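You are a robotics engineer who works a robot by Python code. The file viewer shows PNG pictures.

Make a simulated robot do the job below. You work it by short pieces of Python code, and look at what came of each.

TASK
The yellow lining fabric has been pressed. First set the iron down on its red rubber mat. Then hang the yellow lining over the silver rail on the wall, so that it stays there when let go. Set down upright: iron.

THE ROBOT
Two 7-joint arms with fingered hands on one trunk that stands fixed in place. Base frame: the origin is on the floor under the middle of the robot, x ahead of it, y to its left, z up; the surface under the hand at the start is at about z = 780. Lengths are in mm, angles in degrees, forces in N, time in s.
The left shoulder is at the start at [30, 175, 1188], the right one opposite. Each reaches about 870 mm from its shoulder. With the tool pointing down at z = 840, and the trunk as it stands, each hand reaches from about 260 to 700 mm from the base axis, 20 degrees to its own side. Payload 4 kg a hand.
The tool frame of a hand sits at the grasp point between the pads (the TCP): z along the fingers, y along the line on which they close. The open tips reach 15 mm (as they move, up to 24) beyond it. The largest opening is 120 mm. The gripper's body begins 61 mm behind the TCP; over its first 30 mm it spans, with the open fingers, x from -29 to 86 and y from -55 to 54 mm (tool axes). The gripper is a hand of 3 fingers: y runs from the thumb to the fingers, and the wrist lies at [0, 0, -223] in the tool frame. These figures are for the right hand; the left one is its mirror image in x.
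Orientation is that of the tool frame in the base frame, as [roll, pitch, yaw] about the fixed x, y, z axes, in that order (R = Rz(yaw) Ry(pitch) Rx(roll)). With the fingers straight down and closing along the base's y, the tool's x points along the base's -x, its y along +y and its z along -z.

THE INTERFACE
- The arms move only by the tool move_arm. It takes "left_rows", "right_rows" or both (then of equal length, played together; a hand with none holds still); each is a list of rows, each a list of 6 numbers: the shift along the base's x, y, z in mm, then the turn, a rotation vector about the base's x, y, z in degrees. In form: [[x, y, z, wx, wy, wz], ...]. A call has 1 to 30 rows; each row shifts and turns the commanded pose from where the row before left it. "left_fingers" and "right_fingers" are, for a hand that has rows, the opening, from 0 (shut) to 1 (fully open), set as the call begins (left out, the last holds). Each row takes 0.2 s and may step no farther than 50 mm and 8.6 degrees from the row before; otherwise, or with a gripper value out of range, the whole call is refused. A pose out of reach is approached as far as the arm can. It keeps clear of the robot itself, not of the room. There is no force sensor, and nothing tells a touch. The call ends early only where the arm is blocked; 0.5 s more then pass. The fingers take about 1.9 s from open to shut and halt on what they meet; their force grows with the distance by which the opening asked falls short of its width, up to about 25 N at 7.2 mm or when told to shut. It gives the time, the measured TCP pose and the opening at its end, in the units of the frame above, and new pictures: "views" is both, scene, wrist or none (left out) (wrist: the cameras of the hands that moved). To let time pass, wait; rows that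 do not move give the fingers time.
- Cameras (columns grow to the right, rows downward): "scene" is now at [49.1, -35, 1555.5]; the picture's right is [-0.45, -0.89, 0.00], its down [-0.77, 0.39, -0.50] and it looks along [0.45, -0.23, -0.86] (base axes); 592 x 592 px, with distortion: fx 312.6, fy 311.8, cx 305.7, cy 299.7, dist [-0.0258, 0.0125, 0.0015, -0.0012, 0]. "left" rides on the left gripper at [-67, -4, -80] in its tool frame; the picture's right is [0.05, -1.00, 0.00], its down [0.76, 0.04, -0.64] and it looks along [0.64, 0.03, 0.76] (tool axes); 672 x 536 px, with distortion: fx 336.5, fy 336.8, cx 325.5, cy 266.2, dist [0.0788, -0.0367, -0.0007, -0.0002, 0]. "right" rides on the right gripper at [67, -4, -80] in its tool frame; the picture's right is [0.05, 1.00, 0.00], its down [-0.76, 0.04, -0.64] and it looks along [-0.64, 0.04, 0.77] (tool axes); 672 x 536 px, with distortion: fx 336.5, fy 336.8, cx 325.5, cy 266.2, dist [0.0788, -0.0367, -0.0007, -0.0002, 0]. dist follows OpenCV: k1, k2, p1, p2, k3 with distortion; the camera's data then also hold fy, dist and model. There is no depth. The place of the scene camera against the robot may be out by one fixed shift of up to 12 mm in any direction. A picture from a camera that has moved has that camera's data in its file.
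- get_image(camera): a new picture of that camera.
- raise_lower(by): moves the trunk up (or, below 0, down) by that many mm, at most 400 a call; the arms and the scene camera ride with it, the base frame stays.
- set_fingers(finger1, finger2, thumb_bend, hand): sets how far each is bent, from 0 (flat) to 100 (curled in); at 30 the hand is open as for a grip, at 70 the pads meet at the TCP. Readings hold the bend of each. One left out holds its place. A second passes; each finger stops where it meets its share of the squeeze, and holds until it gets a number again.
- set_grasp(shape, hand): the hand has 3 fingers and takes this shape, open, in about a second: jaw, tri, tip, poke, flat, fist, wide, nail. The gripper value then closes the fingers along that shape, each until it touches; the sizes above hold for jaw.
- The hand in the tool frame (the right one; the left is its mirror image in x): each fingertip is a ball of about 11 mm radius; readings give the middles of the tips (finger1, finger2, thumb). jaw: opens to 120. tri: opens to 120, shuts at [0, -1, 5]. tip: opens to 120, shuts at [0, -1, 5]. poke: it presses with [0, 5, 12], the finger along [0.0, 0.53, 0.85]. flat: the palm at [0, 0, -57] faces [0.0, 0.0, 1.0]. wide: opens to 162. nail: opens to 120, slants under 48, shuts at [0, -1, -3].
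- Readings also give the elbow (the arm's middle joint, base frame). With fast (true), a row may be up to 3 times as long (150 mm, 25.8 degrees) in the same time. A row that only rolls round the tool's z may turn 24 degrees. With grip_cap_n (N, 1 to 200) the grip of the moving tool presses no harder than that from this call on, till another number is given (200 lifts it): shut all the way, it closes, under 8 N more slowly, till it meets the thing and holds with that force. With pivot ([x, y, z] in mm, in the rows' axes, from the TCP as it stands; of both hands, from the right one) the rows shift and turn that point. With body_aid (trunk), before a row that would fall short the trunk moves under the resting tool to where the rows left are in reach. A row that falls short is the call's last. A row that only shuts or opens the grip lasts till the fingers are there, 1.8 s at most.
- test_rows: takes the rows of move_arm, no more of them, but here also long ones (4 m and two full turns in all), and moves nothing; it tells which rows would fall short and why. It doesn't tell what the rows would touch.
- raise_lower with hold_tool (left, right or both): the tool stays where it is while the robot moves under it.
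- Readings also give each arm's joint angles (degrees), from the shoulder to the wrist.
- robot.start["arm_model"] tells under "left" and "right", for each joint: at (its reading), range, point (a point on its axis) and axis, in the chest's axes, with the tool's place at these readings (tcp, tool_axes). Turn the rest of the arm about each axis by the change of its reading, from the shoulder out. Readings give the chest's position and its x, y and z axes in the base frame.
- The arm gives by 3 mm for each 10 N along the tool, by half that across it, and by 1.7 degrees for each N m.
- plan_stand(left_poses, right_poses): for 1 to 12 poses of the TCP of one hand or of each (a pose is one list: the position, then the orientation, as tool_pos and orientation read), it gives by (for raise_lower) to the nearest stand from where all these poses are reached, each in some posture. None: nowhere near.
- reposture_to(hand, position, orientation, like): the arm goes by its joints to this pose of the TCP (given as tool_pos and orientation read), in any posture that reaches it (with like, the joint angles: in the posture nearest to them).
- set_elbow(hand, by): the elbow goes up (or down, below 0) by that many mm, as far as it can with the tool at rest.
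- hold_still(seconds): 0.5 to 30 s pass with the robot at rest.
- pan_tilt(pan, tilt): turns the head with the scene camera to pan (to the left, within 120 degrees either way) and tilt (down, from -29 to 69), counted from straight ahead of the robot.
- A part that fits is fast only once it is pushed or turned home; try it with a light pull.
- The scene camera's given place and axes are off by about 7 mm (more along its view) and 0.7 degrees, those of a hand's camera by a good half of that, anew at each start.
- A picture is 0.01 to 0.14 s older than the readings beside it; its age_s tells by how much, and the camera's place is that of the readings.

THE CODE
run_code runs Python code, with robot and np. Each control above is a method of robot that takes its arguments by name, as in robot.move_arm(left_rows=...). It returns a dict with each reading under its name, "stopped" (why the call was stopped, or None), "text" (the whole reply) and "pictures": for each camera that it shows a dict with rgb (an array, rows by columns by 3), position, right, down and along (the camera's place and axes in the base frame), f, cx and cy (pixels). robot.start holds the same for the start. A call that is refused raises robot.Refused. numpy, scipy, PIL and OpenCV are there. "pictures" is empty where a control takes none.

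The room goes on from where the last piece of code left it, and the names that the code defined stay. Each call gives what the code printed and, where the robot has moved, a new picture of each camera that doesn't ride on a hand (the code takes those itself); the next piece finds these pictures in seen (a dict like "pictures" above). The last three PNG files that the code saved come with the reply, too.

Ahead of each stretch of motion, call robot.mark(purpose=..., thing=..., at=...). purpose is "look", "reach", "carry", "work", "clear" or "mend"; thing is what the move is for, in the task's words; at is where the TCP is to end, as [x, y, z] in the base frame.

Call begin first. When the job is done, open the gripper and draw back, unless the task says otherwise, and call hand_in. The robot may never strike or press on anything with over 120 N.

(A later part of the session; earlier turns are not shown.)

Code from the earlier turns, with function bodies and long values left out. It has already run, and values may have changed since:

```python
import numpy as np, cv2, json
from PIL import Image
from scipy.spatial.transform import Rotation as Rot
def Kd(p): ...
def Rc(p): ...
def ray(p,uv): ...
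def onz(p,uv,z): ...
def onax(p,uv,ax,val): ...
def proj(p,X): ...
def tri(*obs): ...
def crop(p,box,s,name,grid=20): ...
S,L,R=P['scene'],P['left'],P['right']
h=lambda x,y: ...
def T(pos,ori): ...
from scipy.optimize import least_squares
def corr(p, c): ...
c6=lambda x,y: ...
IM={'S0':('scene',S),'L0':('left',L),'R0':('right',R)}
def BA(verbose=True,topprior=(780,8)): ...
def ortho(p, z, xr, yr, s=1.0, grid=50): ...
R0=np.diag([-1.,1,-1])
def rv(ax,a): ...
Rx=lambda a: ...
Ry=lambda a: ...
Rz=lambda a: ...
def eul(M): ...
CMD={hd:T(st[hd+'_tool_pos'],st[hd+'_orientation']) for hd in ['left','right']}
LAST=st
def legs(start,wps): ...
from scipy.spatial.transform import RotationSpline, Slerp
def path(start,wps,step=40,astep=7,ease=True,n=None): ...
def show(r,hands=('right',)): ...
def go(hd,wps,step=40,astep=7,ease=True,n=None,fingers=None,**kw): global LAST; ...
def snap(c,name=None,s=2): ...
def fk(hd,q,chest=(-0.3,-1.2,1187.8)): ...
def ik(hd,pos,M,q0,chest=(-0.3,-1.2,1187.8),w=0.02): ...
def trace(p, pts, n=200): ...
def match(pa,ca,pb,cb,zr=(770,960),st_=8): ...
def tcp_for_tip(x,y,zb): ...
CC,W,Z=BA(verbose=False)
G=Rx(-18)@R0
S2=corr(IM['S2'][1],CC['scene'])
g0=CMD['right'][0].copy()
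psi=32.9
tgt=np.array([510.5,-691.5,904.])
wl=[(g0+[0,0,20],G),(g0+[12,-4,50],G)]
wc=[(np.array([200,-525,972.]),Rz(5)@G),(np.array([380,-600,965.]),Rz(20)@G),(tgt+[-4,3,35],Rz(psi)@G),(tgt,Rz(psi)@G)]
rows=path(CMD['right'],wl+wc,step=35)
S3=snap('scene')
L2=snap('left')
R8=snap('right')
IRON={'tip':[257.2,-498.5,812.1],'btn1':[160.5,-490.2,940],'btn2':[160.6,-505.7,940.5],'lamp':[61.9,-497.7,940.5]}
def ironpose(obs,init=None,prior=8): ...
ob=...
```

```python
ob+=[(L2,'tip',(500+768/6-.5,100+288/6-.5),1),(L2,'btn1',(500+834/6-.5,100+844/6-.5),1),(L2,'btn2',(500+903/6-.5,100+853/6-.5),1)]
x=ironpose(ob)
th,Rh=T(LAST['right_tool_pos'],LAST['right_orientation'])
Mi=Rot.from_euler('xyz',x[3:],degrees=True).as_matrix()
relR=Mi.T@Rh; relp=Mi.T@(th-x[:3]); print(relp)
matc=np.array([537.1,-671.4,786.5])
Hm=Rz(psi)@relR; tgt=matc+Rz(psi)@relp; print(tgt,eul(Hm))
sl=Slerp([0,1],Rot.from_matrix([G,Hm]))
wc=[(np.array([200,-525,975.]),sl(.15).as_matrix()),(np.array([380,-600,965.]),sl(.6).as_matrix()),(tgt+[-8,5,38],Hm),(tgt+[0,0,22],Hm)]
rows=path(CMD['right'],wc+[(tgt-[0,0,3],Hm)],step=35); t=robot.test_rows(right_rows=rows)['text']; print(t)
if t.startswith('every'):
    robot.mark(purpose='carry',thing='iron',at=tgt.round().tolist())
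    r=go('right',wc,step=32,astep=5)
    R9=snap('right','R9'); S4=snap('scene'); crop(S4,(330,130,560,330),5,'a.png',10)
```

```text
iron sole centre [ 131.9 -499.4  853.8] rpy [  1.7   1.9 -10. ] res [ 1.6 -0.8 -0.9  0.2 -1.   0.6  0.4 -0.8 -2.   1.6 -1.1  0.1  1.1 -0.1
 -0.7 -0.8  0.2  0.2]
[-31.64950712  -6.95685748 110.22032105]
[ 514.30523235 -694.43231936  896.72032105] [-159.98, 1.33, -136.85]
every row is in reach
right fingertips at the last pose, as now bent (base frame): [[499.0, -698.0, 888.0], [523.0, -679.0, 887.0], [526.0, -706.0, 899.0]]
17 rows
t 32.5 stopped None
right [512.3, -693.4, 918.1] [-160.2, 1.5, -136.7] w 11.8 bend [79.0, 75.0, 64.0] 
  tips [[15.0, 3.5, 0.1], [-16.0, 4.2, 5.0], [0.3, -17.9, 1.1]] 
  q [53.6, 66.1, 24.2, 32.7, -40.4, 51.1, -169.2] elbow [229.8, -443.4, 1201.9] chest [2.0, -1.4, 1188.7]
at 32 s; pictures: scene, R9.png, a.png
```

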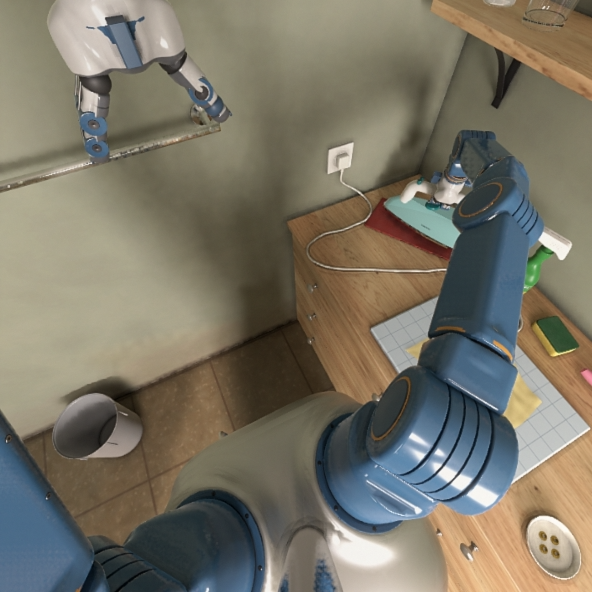

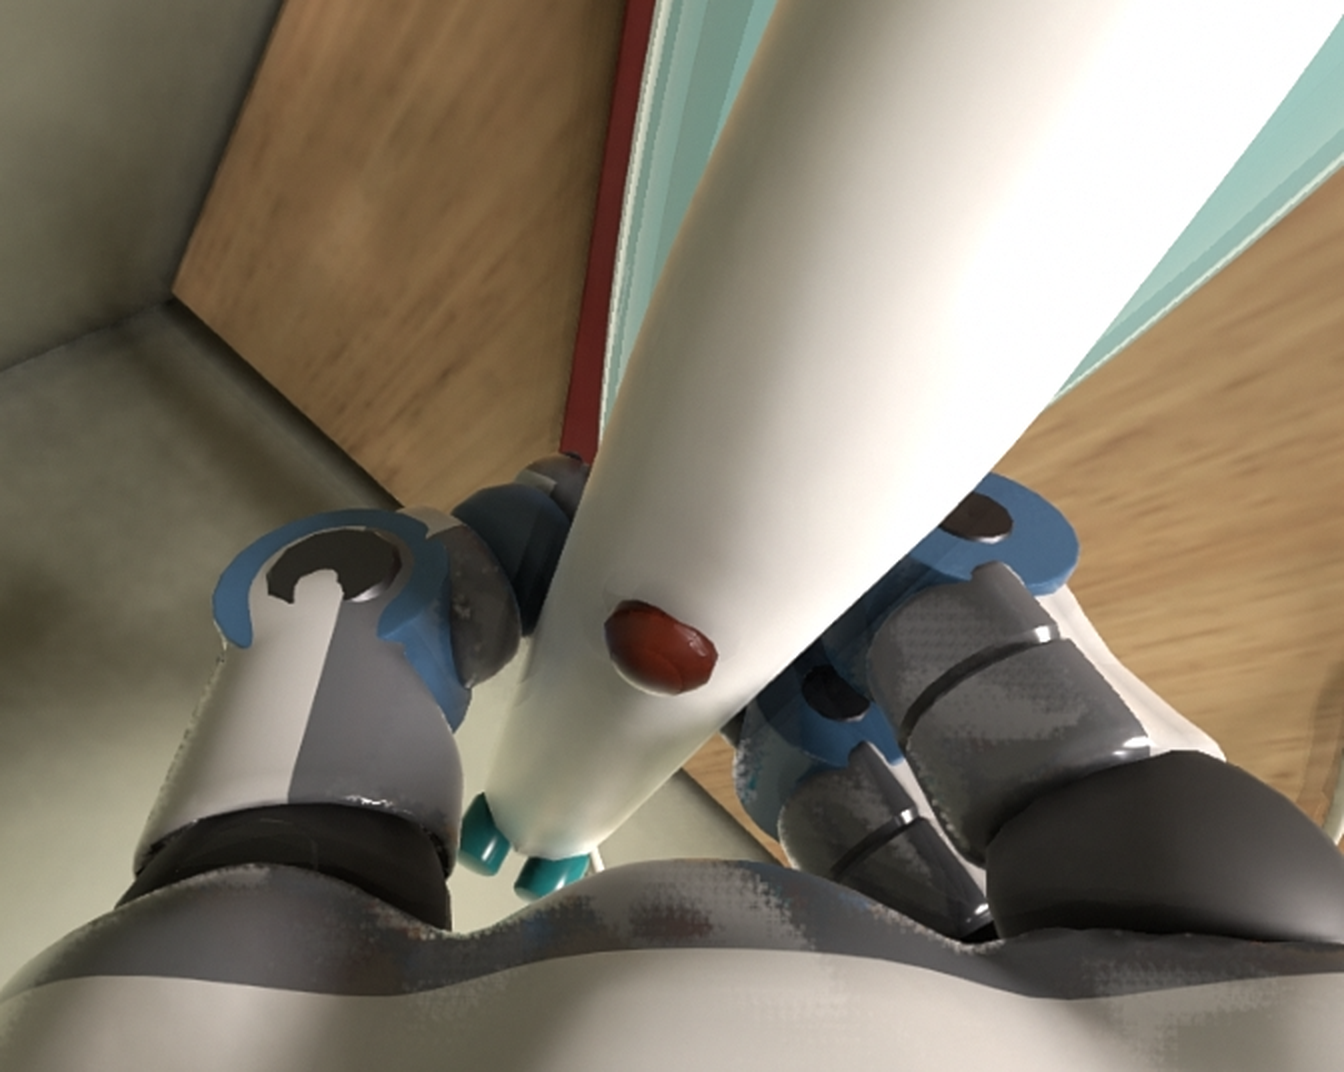

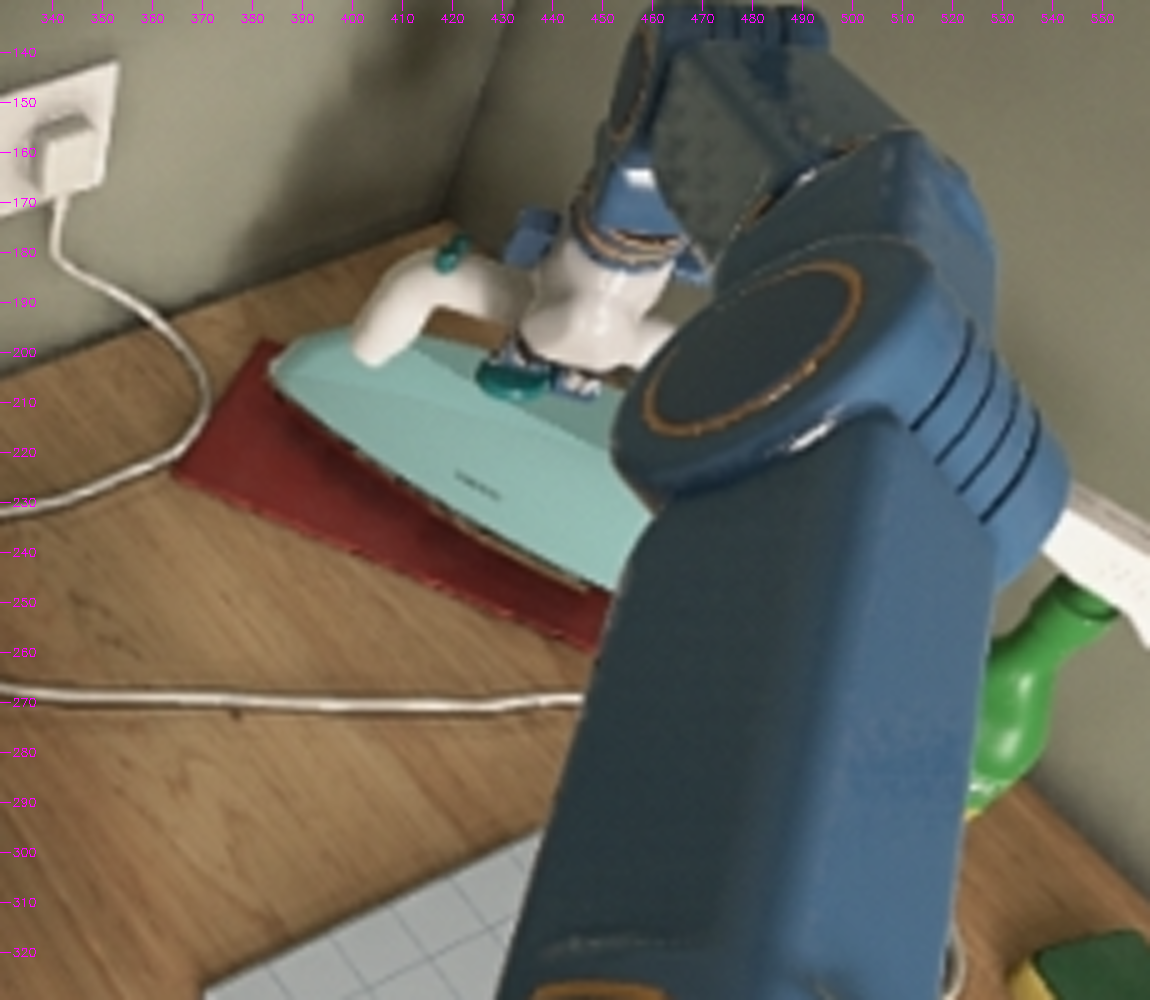

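```python
ob=[(S4,'tip',(330+272/5-.5,130+368/5-.5),1),(S4,'btn1',(330+447/5-.5,130+258/5-.5),1),(S4,'btn2',(330+459/5-.5,130+246/5-.5),1),(R9,'lamp',h(661,647),4),(R9,'btn2',h(478,848),5),(R9,'btn1',h(548,882),6)]
x=ironpose(ob,np.r_[537,-671,808,0,0,33])
Mi=Rot.from_euler('xyz',x[3:],degrees=True).as_matrix()
sole=np.array([[136,0,0],[-135,57,0],[-135,-57,0],[0,45,0],[0,-45,0]])
print((sole@Mi.T+x[:3]).round(0))
```

```text
iron sole centre [ 531.4 -677.4  809.2] rpy [ 0.7  4.4 25.7] res [ 0.1  0.1 -0.2  0.6 -0.1  0.1  0.  -0.1 -0.3  0.2 -0.5  0.3  0.1  0.6]
[[ 654. -619.  799.]
 [ 385. -684.  820.]
 [ 435. -787.  819.]
 [ 512. -637.  810.]
 [ 551. -718.  809.]]
at 32 s; pictures: none, as the robot has not moved
```

```python
th,Rh=T(LAST['right_tool_pos'],LAST['right_orientation'])
relR=Mi.T@Rh; relp=Mi.T@(th-x[:3])
Hm=Rz(psi)@Ry(0.7)@relR; tgt=matc+Rz(psi)@Ry(0.7)@relp+(CMD['right'][0]-th)*[1,1,0]; print(tgt,eul(Hm))
wc=[(tgt+[0,0,12],Hm),(tgt+[0,0,-1],Hm)]
rows=path(CMD['right'],wc,step=8,astep=3); t=robot.test_rows(right_rows=rows)['text']; print(t)
if t.startswith('every'):
    robot.mark(purpose='carry',thing='iron',at=tgt.round().tolist())
    r=go('right',wc,step=8,astep=3)
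    R10=snap('right','R10'); S5=snap('scene'); crop(S5,(330,130,560,330),5,'a.png',10)
```

```text
[ 515.59467363 -693.36100967  893.70284978] [-158.37, 4.81, -129.36]
right hand would fall short: row 7 (row 7: joint 7 at its end (1 is at the shoulder); short by 3.0 mm and 0.0 degrees; another posture of the arm reaches the last pose; with body_aid the robot looks for a place from which the rows are in reach)
right fingertips at the last pose, as now bent (base frame): [[503.0, -702.0, 891.0], [524.0, -679.0, 889.0], [528.0, -704.0, 899.0]]
at 32 s; pictures: scene
```

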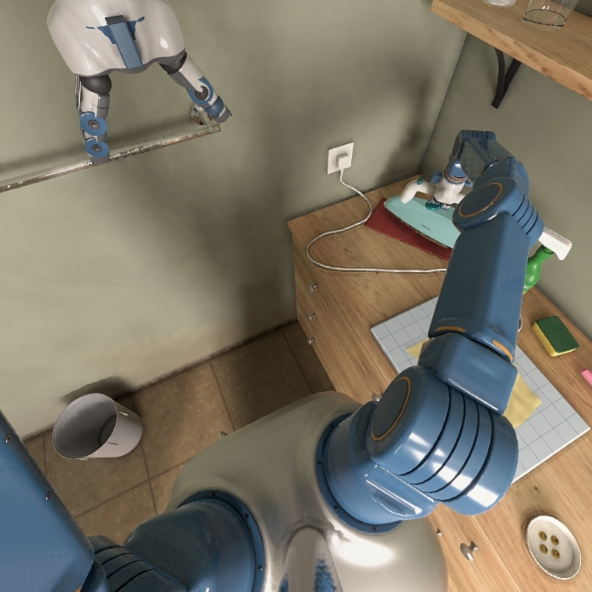

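```python
for ps in [31.5,30.5,29.5]:
    Mt=Rz(ps)@Ry(1.0)@Rx(-0.5)
    Hm=Mt@relR; tgt=matc+Mt@relp+(CMD['right'][0]-th)*[1,1,0]+np.array([-0.546,0.838,0])*(-(psi-ps)*0.6)
    wc=[(tgt+[0,0,12],Hm),(tgt+[0,0,-1],Hm)]
    rows=path(CMD['right'],wc,step=8,astep=3); t=robot.test_rows(right_rows=rows)['text']; print(ps,tgt,t)
    if t.startswith('every'): break
if t.startswith('every'):
    robot.mark(purpose='carry',thing='iron',at=tgt.round().tolist())
    r=go('right',wc,step=8,astep=3)
    R10=snap('right','R10'); S5=snap('scene'); crop(S5,(330,130,560,330),5,'a.png',10)
```

```text
31.5 [ 515.54139199 -692.3954949   893.90209013] every row is in reach
right fingertips at the last pose, as now bent (base frame): [[503.0, -701.0, 891.0], [524.0, -678.0, 889.0], [528.0, -703.0, 900.0]]
6 rows
t 34.1 stopped None
right [514.0, -690.6, 894.7] [-158.2, 4.5, -130.6] w 11.5 bend [79.0, 75.0, 64.0] 
  tips [[15.0, 3.5, 0.1], [-16.0, 3.1, 4.0], [0.2, -17.5, 0.5]] 
  q [61.5, 70.5, 46.4, 35.3, -58.6, 50.2, -172.4] elbow [207.3, -458.2, 1175.0] chest [1.7, -1.1, 1186.0]
at 34 s; pictures: scene, R10.png, a.png
```

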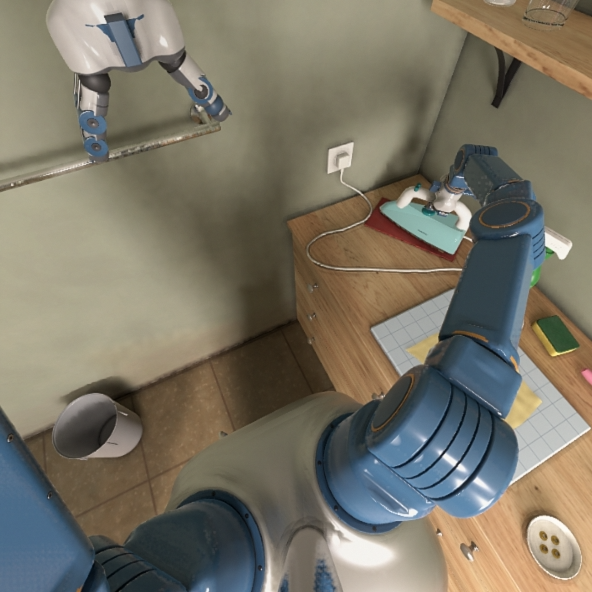

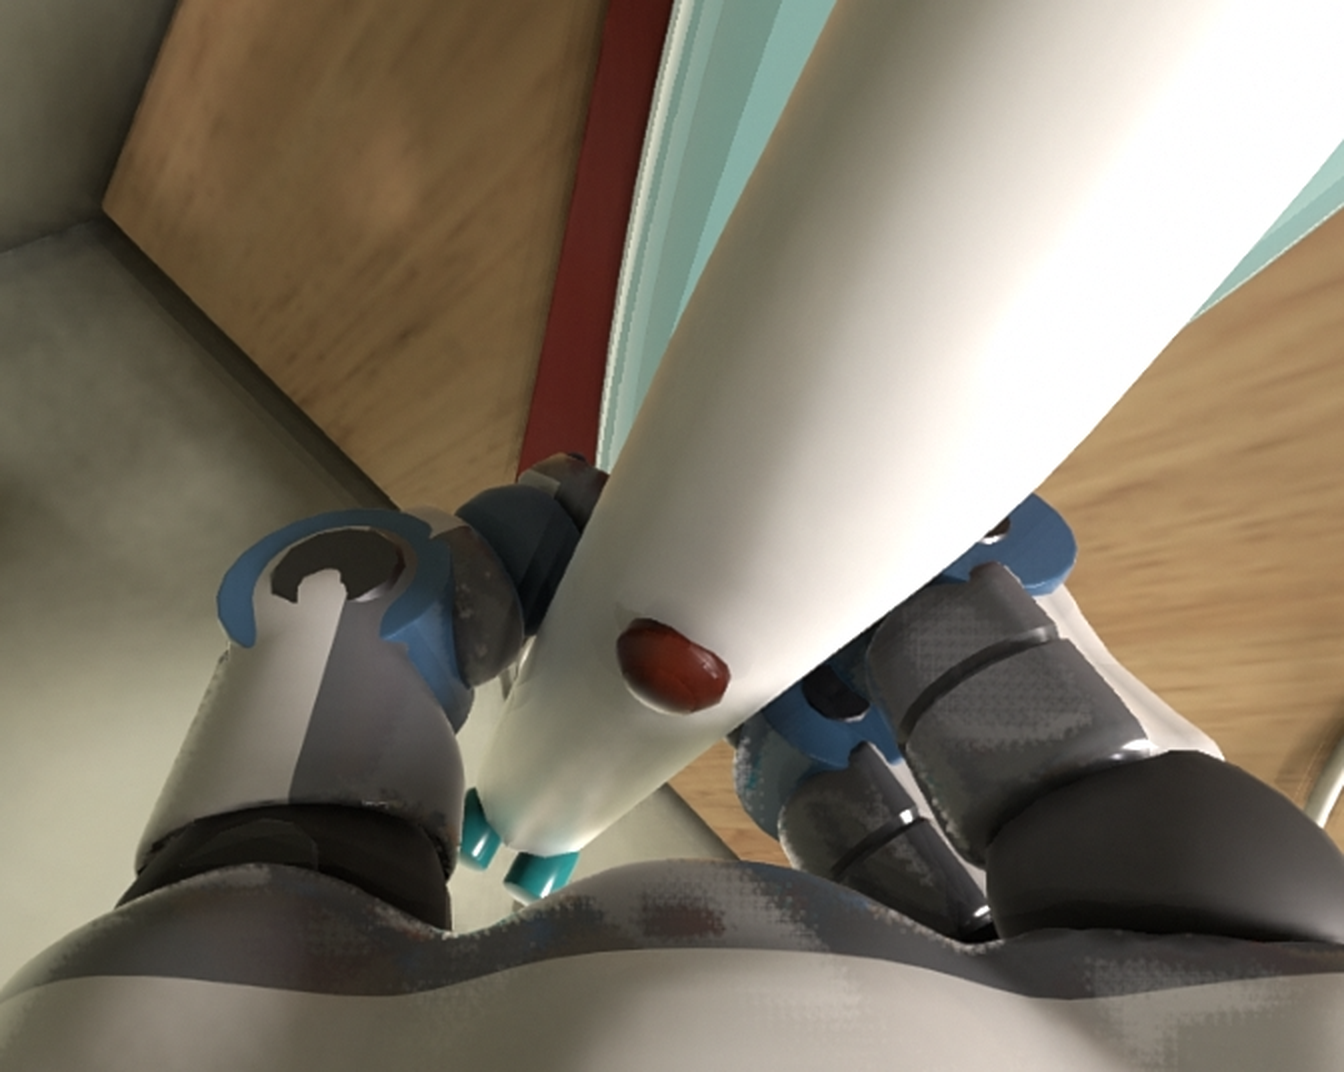

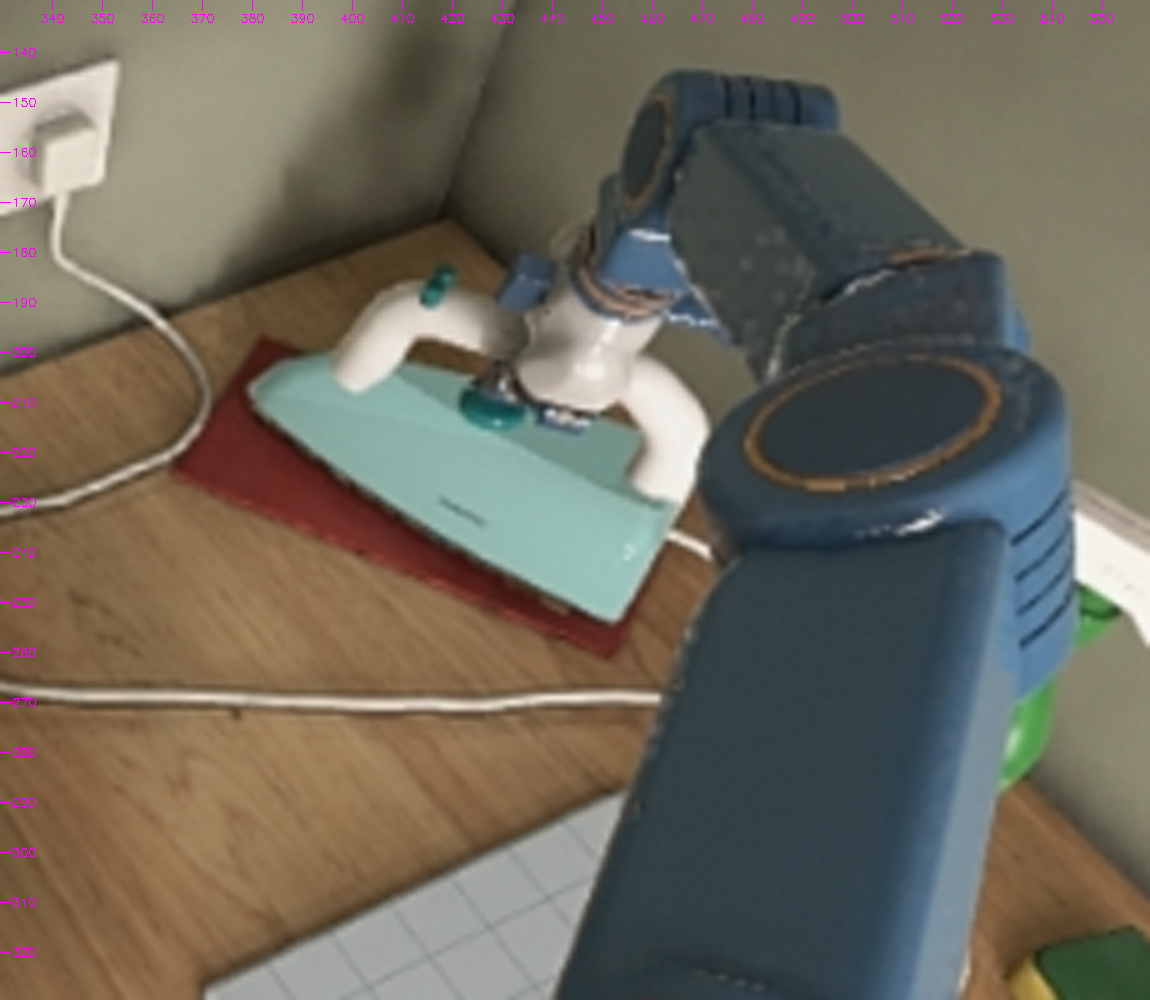

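```python
ob=[(S5,'tip',(330+250/5-.5,130+388/5-.5),1),(S5,'btn1',(330+432/5-.5,130+293/5-.5),1),(S5,'btn2',(330+444/5-.5,130+278/5-.5),1),(R10,'lamp',h(673,666),4),(R10,'btn2',h(468,845),6),(R10,'btn1',h(536,882),5)]
x=ironpose(ob,np.r_[537,-671,790,0,0,33])
Mi=Rot.from_euler('xyz',x[3:],degrees=True).as_matrix()
P_=(sole@Mi.T+x[:3]); print(P_.round(0)); print(((P_-[415.2,-750.5,0])@Rz(psi)).round(0))
```

```text
iron sole centre [ 536.3 -671.1  788.5] rpy [-0.3  1.3 29.4] res [ 0.2  0.1 -0.1  0.2 -0.3  0.1  0.1 -0.1 -0.2  0.2 -0.3  0.1 -0.   0.2]
[[ 655. -604.  785.]
 [ 391. -688.  791.]
 [ 447. -787.  792.]
 [ 514. -632.  788.]
 [ 558. -710.  789.]]
[[280.  -7. 785.]
 [ 13.  66. 791.]
 [  7. -48. 792.]
 [147.  46. 788.]
 [142. -44. 789.]]
at 34 s; pictures: none, as the robot has not moved
```

```python
p0,M0=CMD['right']
robot.mark(purpose='clear',thing='iron',at=(p0+[-14,18,78]).round().tolist())
rows=[[0,0,-1.5,0,0,0],[0,0,0,0,0,0]]
r=robot.move_arm(right_rows=rows); show(r)
rows=[[0,0,0,0,0,0],[0,0,0,0,0,0],[0,0,1,0,0,0],[0,0,2,0,0,0],[0,0,2.5,0,0,0],[0,0,3,0,0,0],[0,0,3,0,0,0]]
r=robot.move_arm(right_rows=rows,right_fingers=0.62); show(r); LAST=r
CMD['right']=(p0+[0,0,10],M0)
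R11=snap('right','R11',1.5)
```

```text
t 35.0 stopped None
right [514.4, -692.1, 894.3] [-158.0, 4.4, -130.5] w 11.9 bend [79.0, 76.0, 64.0] 
  tips [[15.0, 3.5, 0.1], [-14.5, 2.5, 4.2], [-0.3, -16.7, 0.1]] 
  q [61.3, 70.8, 46.5, 34.6, -58.4, 50.4, -172.9] elbow [208.4, -459.4, 1178.3] chest [1.6, -1.1, 1186.0]
t 38.7 stopped None
right [514.4, -691.6, 904.9] [-158.1, 4.5, -130.4] w 74.0 bend [45.0, 46.0, 45.0] 
  tips [[15.1, 49.0, 3.8], [-15.0, 47.4, 5.3], [0.3, -49.5, 3.5]] 
  q [61.0, 70.0, 46.5, 34.5, -57.9, 51.2, -173.0] elbow [205.3, -457.2, 1181.7] chest [0.9, 0.6, 1186.8]
at 39 s; pictures: scene, R11.png
```

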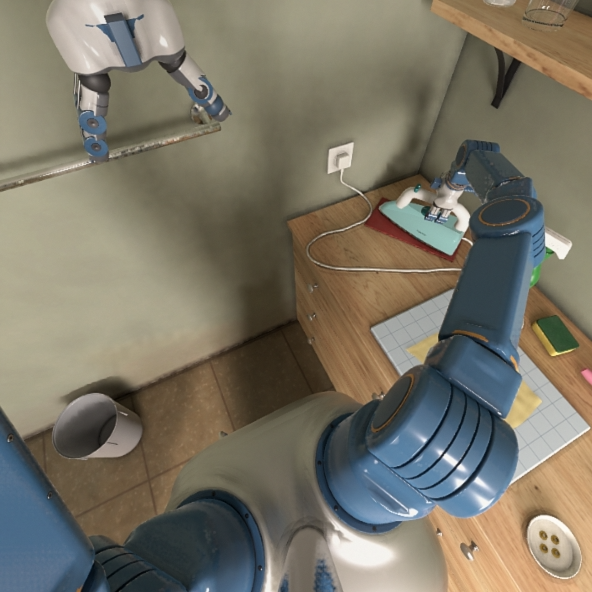

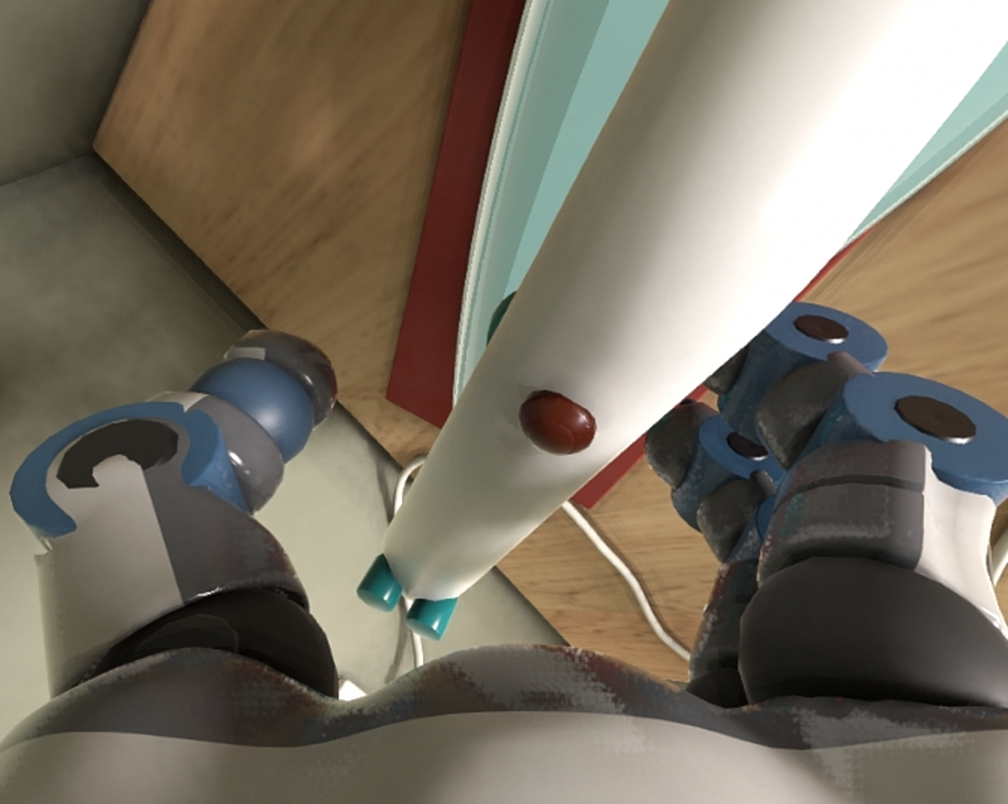

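```python
L3=snap('left'); IM['L3']=('left',robot.get_image(camera='left')['pictures']['left']); crop(L3,(450,90,672,330),5,'b.png',10)
Pk=Rz(-90)@R0
p0,M0=CMD['right']
up=p0-65*M0[:,2]
w=[(up,Rz(-3)@M0),(np.array([400,-580,1000.]),Rz(0)@Rx(-10)@R0),(np.array([260,-490,975.]),Rz(-55)@R0),(np.array([195,-470,930.]),Pk)]
rows=path(CMD['right'],w,step=45,astep=8); print(len(rows)); print(robot.test_rows(right_rows=rows[:30])['text'])
print(robot.test_rows(right_rows=legs(CMD['right'],w+[(np.array([180,-490,810.]),Pk)]))['text'])
```

```text
21
every row is in reach
right fingertips at the last pose, as now bent (base frame): [[244.0, -454.0, 927.0], [242.0, -484.0, 926.0], [145.0, -469.0, 928.0]]
every row is in reach
right fingertips at the last pose, as now bent (base frame): [[229.0, -474.0, 807.0], [227.0, -504.0, 806.0], [130.0, -490.0, 808.0]]
at 39 s; pictures: scene, b.png
```

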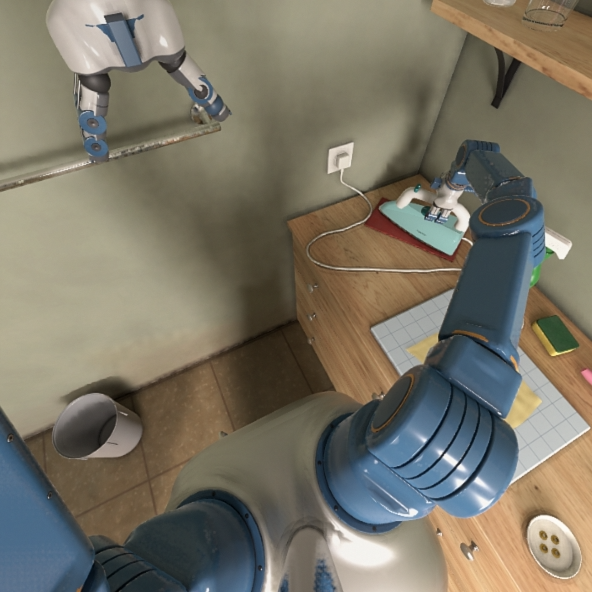

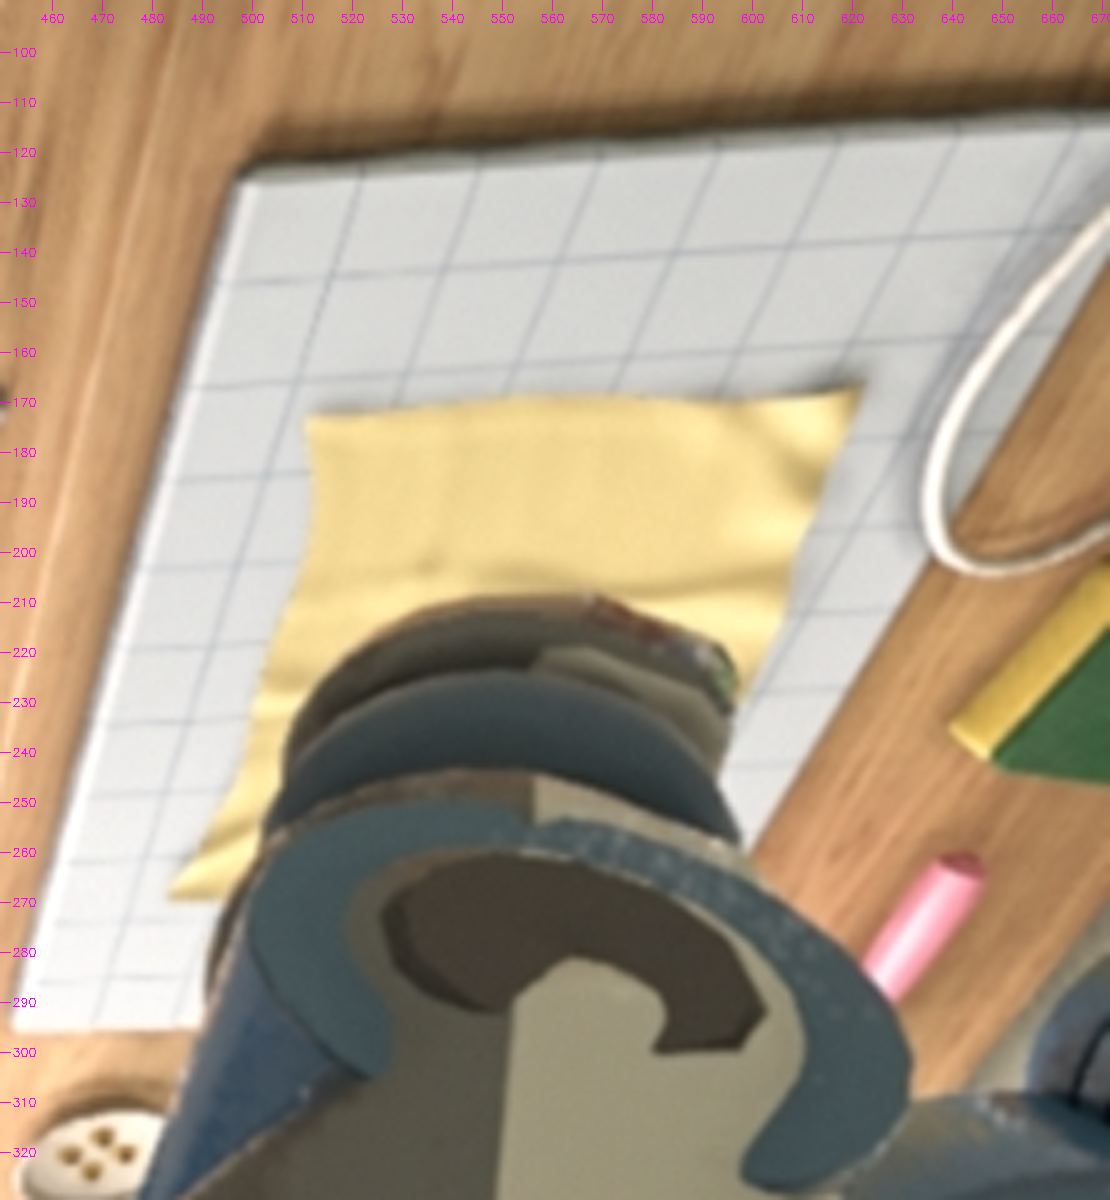

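```python
robot.mark(purpose='clear',thing='iron',at=up.round().tolist())
r=go('right',[w[0]],step=25,ease=False)
robot.mark(purpose='reach',thing='yellow lining',at=[172,-490,812])
r=go('right',w[1:3]+[(np.array([182,-470,905.]),Pk)],step=45,astep=8,fingers=0.5)
R12=snap('right','R12')
Image.fromarray(ortho(R12,797,(20,340),(-700,-380),3,20)).save('b.png')
```

```text
3 rows
t 39.8 stopped None
right [493.3, -678.7, 964.0] [-157.8, 4.3, -133.3] w 74.0 bend [45.0, 46.0, 45.0] 
  tips [[15.1, 47.9, 4.3], [-15.0, 47.4, 5.3], [0.3, -49.5, 3.5]] 
  q [67.2, 57.2, 46.8, 54.1, -59.7, 49.4, -160.5] elbow [169.5, -473.8, 1247.4] chest [0.3, -0.6, 1186.9]
20 rows
t 44.1 stopped None
right [179.9, -468.7, 904.7] [179.9, 0.0, 90.1] w 59.8 bend [50.0, 50.0, 50.0] 
  tips [[15.4, 40.6, 5.3], [-15.2, 39.9, 5.2], [0.5, -42.0, 3.0]] 
  q [74.1, 21.9, 12.6, 130.2, -53.5, 16.8, -13.2] elbow [79.2, -412.6, 1412.0] chest [1.0, -0.2, 1188.8]
at 44 s; pictures: scene, R12.png, b.png
```

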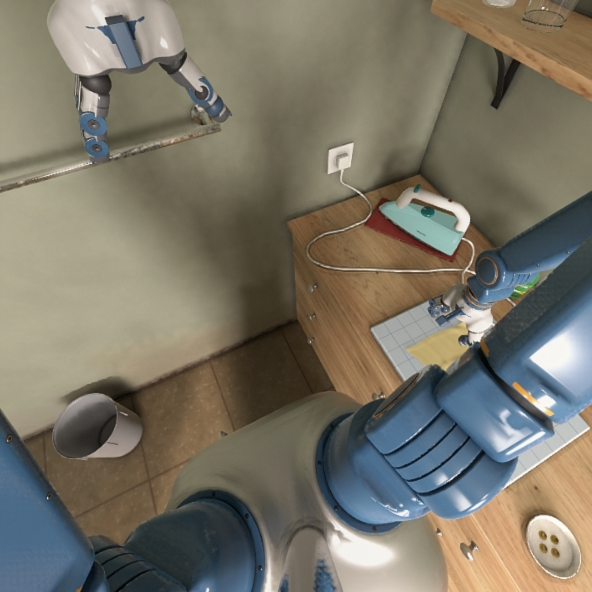

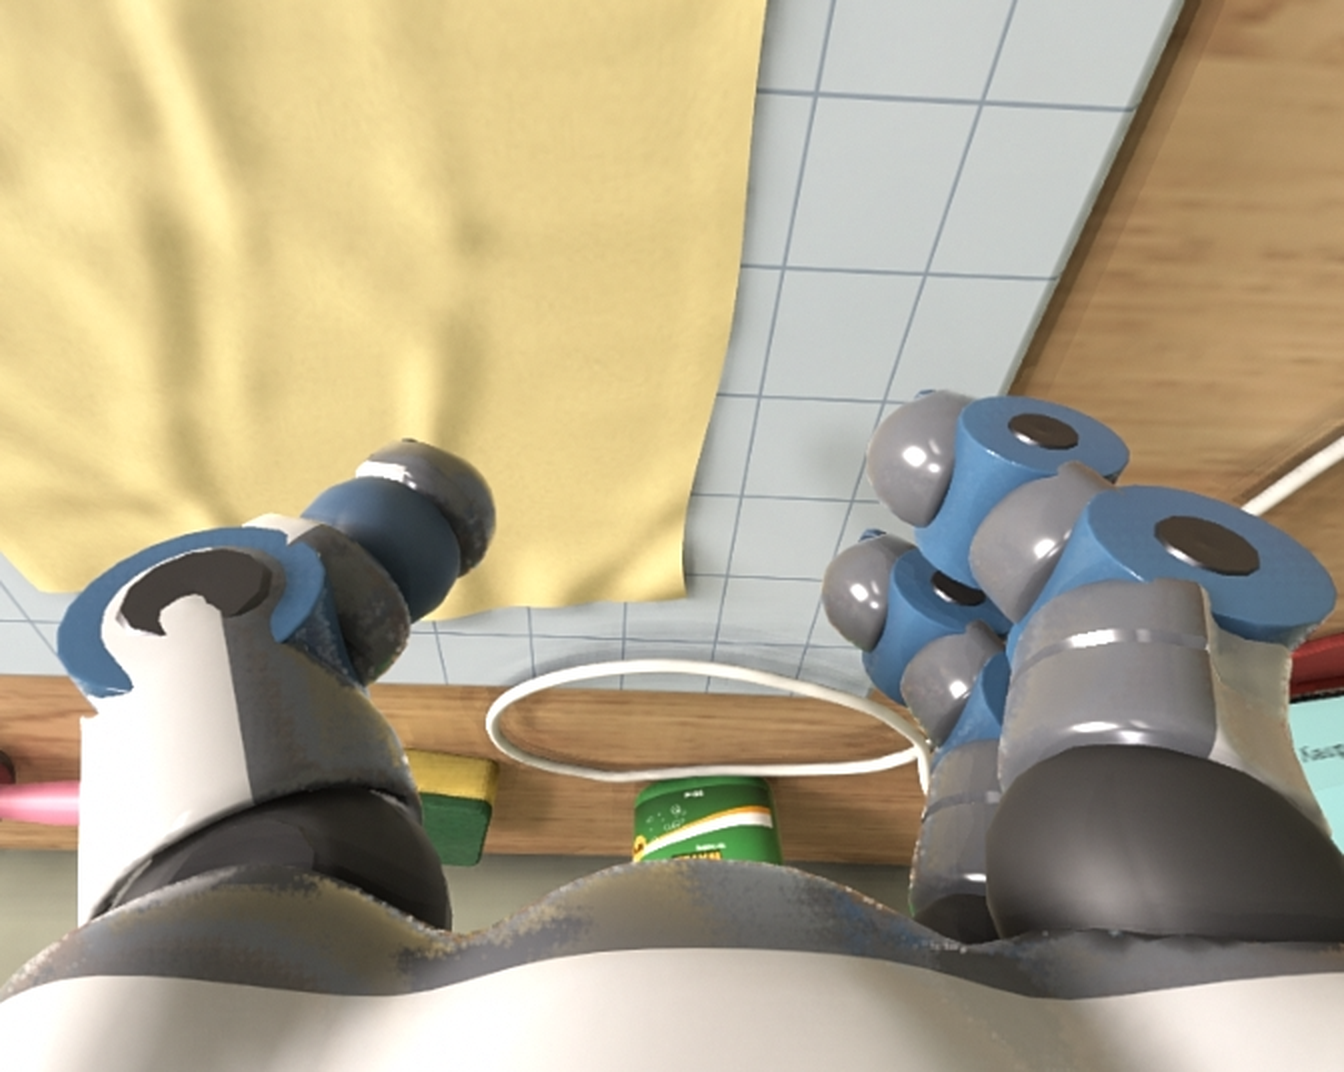

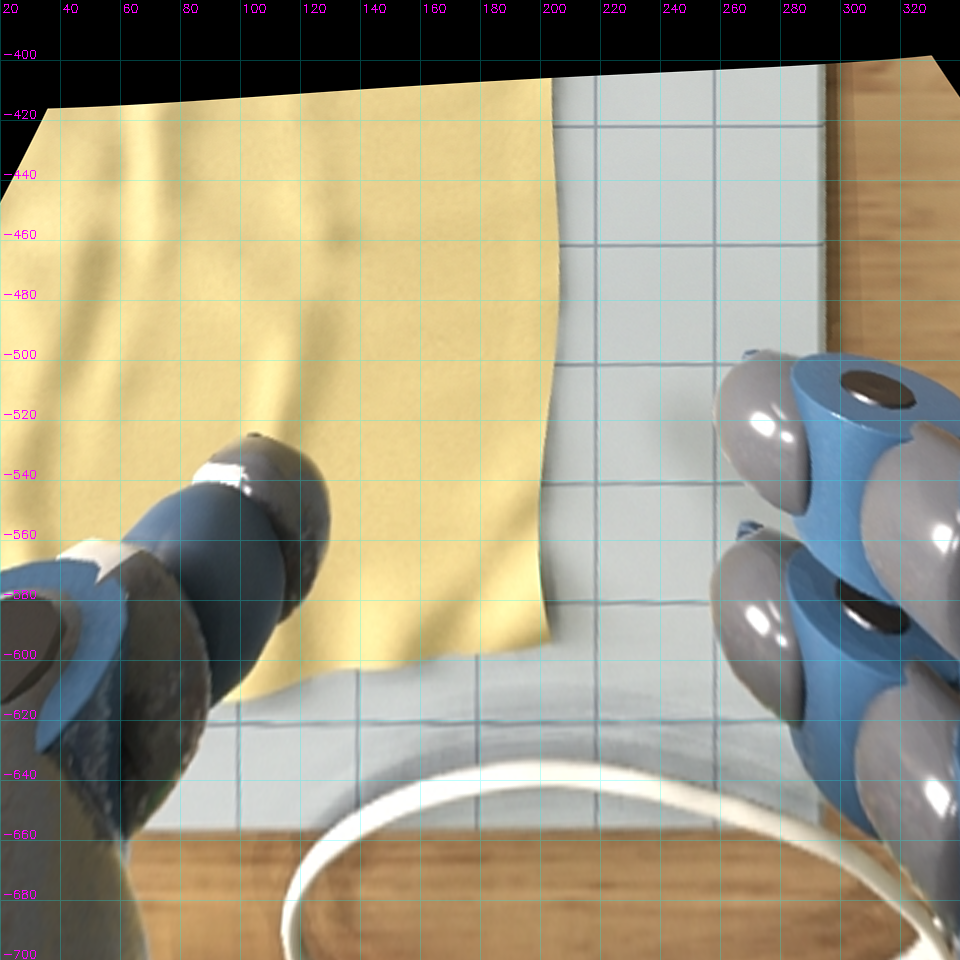

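```python
R1=corr(IM['R1'][1],CC['right']); R6=corr(IM['R6'][1],CC['right'])
def gridpt(p,X,z):
    im=ortho(p,z,(X[0]-14,X[0]+14),(X[1]-14,X[1]+14),5,0).astype(float).mean(2)
    def c(v):
        v=np.median(v)-v; v=np.clip(v-v.max()*.4,0,None); return (v@np.arange(len(v)))/v.sum()/5
    W_=np.array([X[0]-14+c(im.mean(0)),X[1]+14-c(im.mean(1)),z]); return proj(p,W_)[0]
for X in [(258,-422),(258,-461),(258,-541),(258,-581),(218,-422)]:
    try:
        obs=[(p,gridpt(p,X,795)) for p in ([R1,R12] if X[1]>-500 else [R1,R6])]
        print(X,tri(*obs))
    except Exception as e: print(e)
for z in [793,795,797]:
    a=[onz(R12,gridpt(R12,X,795),z) for X in [(218,-422),(258,-422),(258,-461),(218,-581)]]; print(z,np.round(a,1).tolist())
```

```text
(258, -422) (array([ 253.4, -421.1,  805.1]), [1.1, 1.1])
(258, -461) (array([ 254.6, -459.8,  802.4]), [1.1, 1.1])
(258, -541) (array([ 253.3, -542.4,  800.8]), [4.4, 4.4])
(258, -581) (array([ 256.5, -578.3,  795.9]), [0.3, 0.3])
(218, -422) (array([ 206.1, -421.3,  805.3]), [0.5, 0.5])
793 [[207.5, -422.6, 793.0], [259.7, -422.5, 793.0], [259.7, -463.0, 793.0], [205.6, -584.6, 793.0]]
795 [[207.2, -422.4, 795.0], [258.8, -422.3, 795.0], [258.9, -462.3, 795.0], [205.4, -582.7, 795.0]]
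797 [[206.9, -422.1, 797.0], [258.0, -422.0, 797.0], [258.0, -461.7, 797.0], [205.1, -580.8, 797.0]]
at 44 s; pictures: none, as the robot has not moved
```

```python
p=IM['R12'][1]
im=cv2.resize(p['rgb'],None,fx=3,fy=3,interpolation=cv2.INTER_CUBIC).copy()
t,Rm=T(LAST['right_tool_pos'],LAST['right_orientation'])
print(Rm.T@(p['position']-t))
for cam,col in [(p,(255,0,0)),(R12,(0,255,0))]:
    for f in LAST['right_fingertips']:
        X=t+Rm@np.array(f); v=X-cam['position']; d=np.linalg.norm(v); v/=d
        a=np.cross(v,[0,0,1.]); a/=np.linalg.norm(a); b=np.cross(v,a); an=np.linspace(0,2*np.pi,60)
        pts=proj(cam,X+11*(np.outer(np.cos(an),a)+np.outer(np.sin(an),b)))
        cv2.polylines(im,[((pts+.5)*3).astype(np.int32)],True,col,1)
Image.fromarray(im[520:1060,450:1650]).save('a.png')
```

```text
[ 67.80199113  -0.9404662  -80.90176464]
at 44 s; pictures: a.png
```

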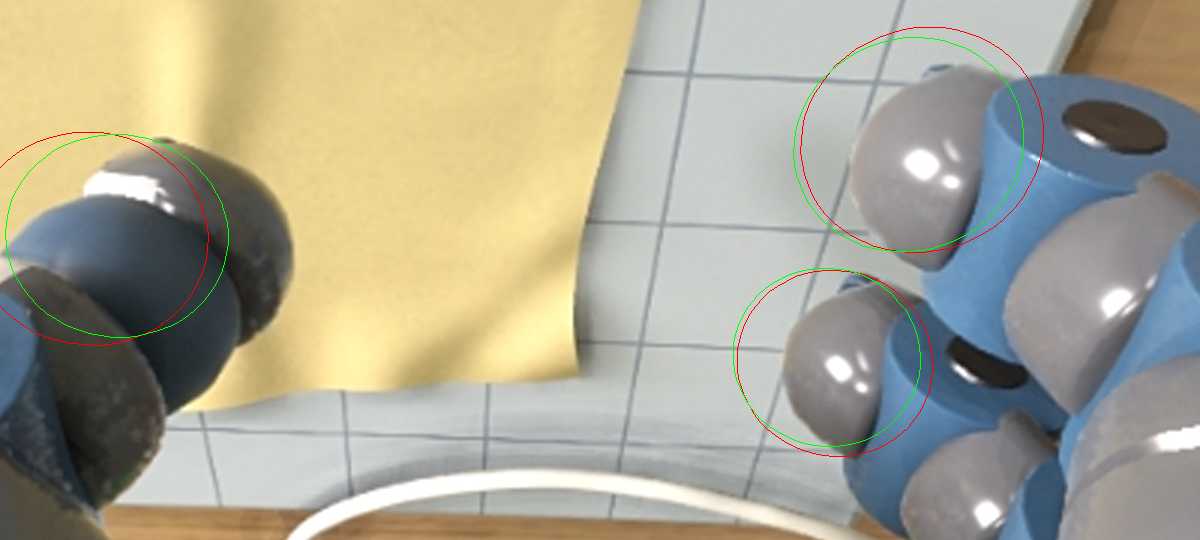

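```python
Pk2=Ry(-1.5)@Pk
print((Pk2@np.array([[15,31,5],[0,-33,3]]).T).T)
gp=np.array([161,-491,811.5])
robot.mark(purpose='reach',thing='yellow lining',at=gp.round().tolist())
r=go('right',[(np.array([163,-489,840.]),Pk2),(gp+[0,0,8],Pk2),(gp,Pk2)],step=16,fingers=0.35)
R13=snap('right','R13')
```

```text
[[ 3.11202618e+01  1.50000000e+01 -4.18680123e+00]
 [-3.29101609e+01 -7.32747196e-15 -3.86281127e+00]]
9 rows
t 46.2 stopped None
right [159.5, -489.6, 814.5] [178.5, 0.1, 90.2] w 42.3 bend [56.0, 56.0, 56.0] 
  tips [[14.8, 32.3, 4.5], [-14.8, 30.7, 5.7], [-0.1, -32.6, 3.2]] 
  q [63.7, 37.8, -7.8, 122.6, -64.2, 1.1, -5.5] elbow [129.6, -456.4, 1341.8] chest [0.2, -0.4, 1188.6]
at 46 s; pictures: scene, R13.png
```

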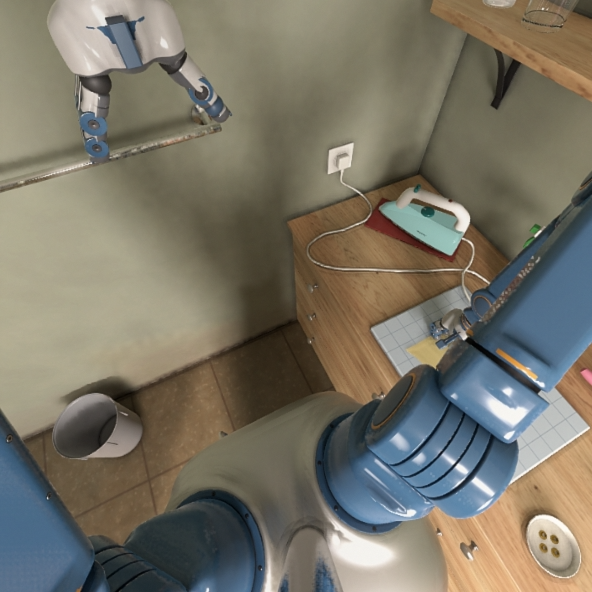

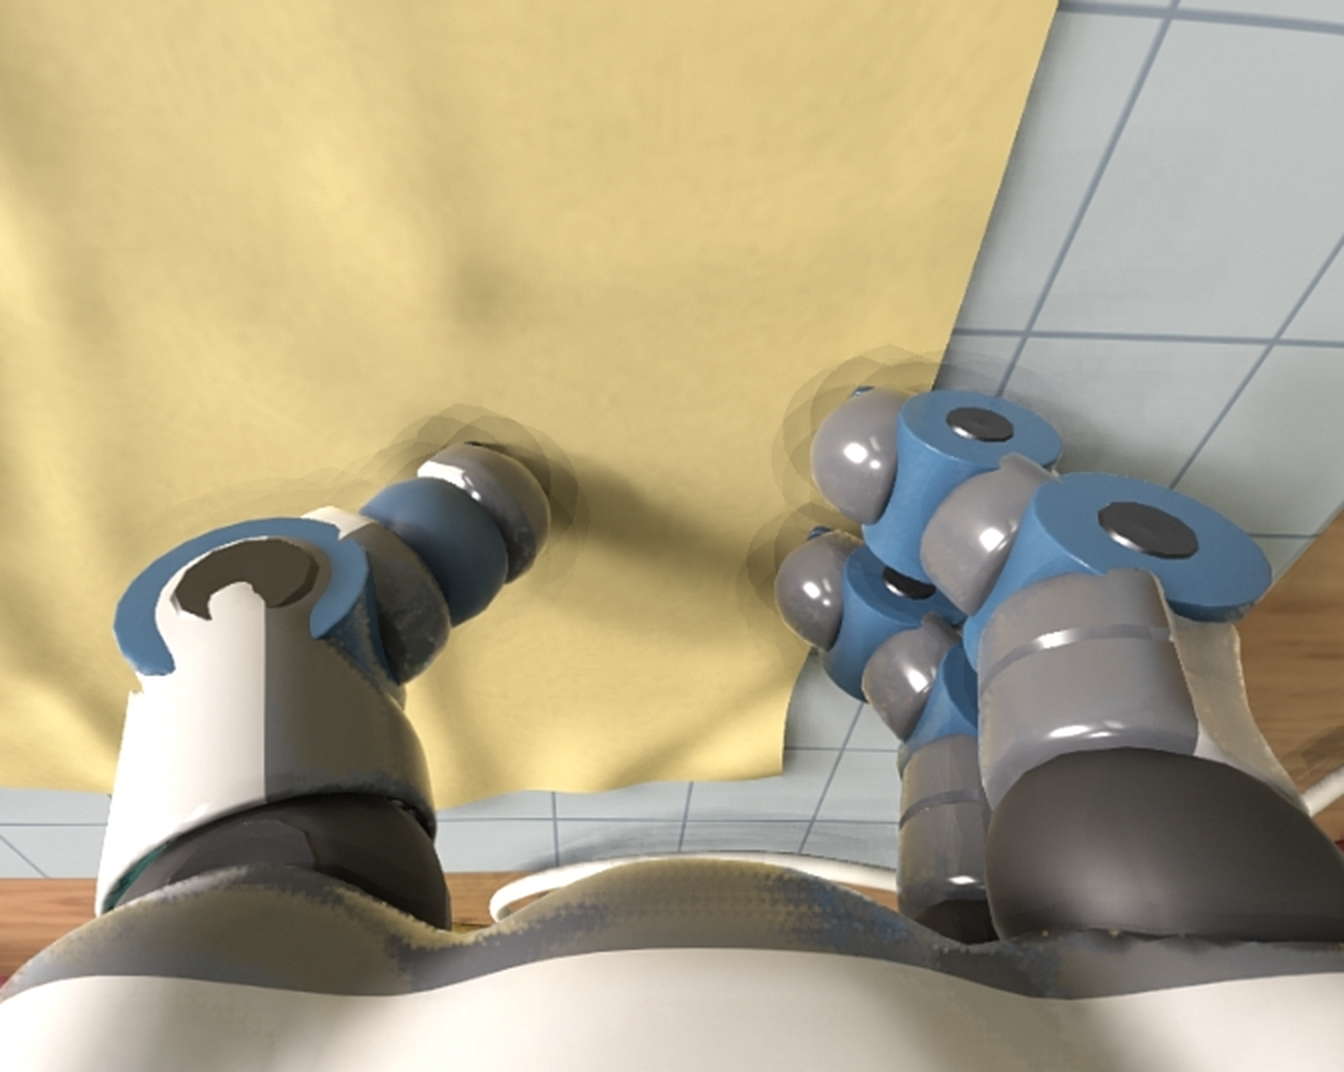

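```python
p=robot.get_image(camera='right')['pictures']['right']
def tcp_from_cam(p):
    A=Rc({'right':[0.053,0.9986,-0.0011],'down':[-0.7645,0.0398,-0.6433],'along':[-0.6423,0.035,0.7656]})
    M=Rc(p).T@A; return p['position']-M@np.array([67.3,-3.7,-80]),M
t,M=tcp_from_cam(p); print(t.round(1),eul(M), tcp_from_cam(R)[0].round(1))
Rr=corr(p,CC['right'])
for z in [791,793,795,797]:
    a=np.array([onz(Rr,uv,z) for uv in [h(1171,14),h(1026,333),h(1274,341),h(849,748)]]); print(z,a[:,:2].round(1).tolist())
```

```text
[ 159.5 -490.3  815.2] [178.73, 0.11, 90.24] [ 355.5 -365.8 1390.7]
791 [[220.7, -423.3], [220.4, -465.0], [262.2, -464.9], [222.1, -590.1]]
793 [[219.4, -423.2], [219.2, -464.1], [260.1, -464.0], [220.8, -586.9]]
795 [[218.2, -423.1], [217.9, -463.3], [258.1, -463.2], [219.6, -583.7]]
797 [[216.9, -423.1], [216.7, -462.4], [256.1, -462.4], [218.3, -580.6]]
at 46 s; pictures: none, as the robot has not moved
```

```python
r=robot.move_arm(right_rows=[[0]*6],right_fingers=0.0,grip_cap_n=18); show(r); LAST=r
R14=snap('right','R14')
```

```text
t 48.5 stopped None
right [161.7, -489.8, 813.8] [178.2, 0.1, 90.2] w 0.2 bend [67.0, 73.0, 70.0] 
  tips [[15.5, 6.5, 5.8], [-14.6, 6.2, 6.2], [0.0, -7.7, 4.2]] 
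  q [64.1, 37.7, -7.4, 122.7, -64.3, 0.9, -5.6] elbow [125.7, -454.3, 1342.9] chest [0.4, -0.5, 1188.5]
at 49 s; pictures: scene, R14.png
```

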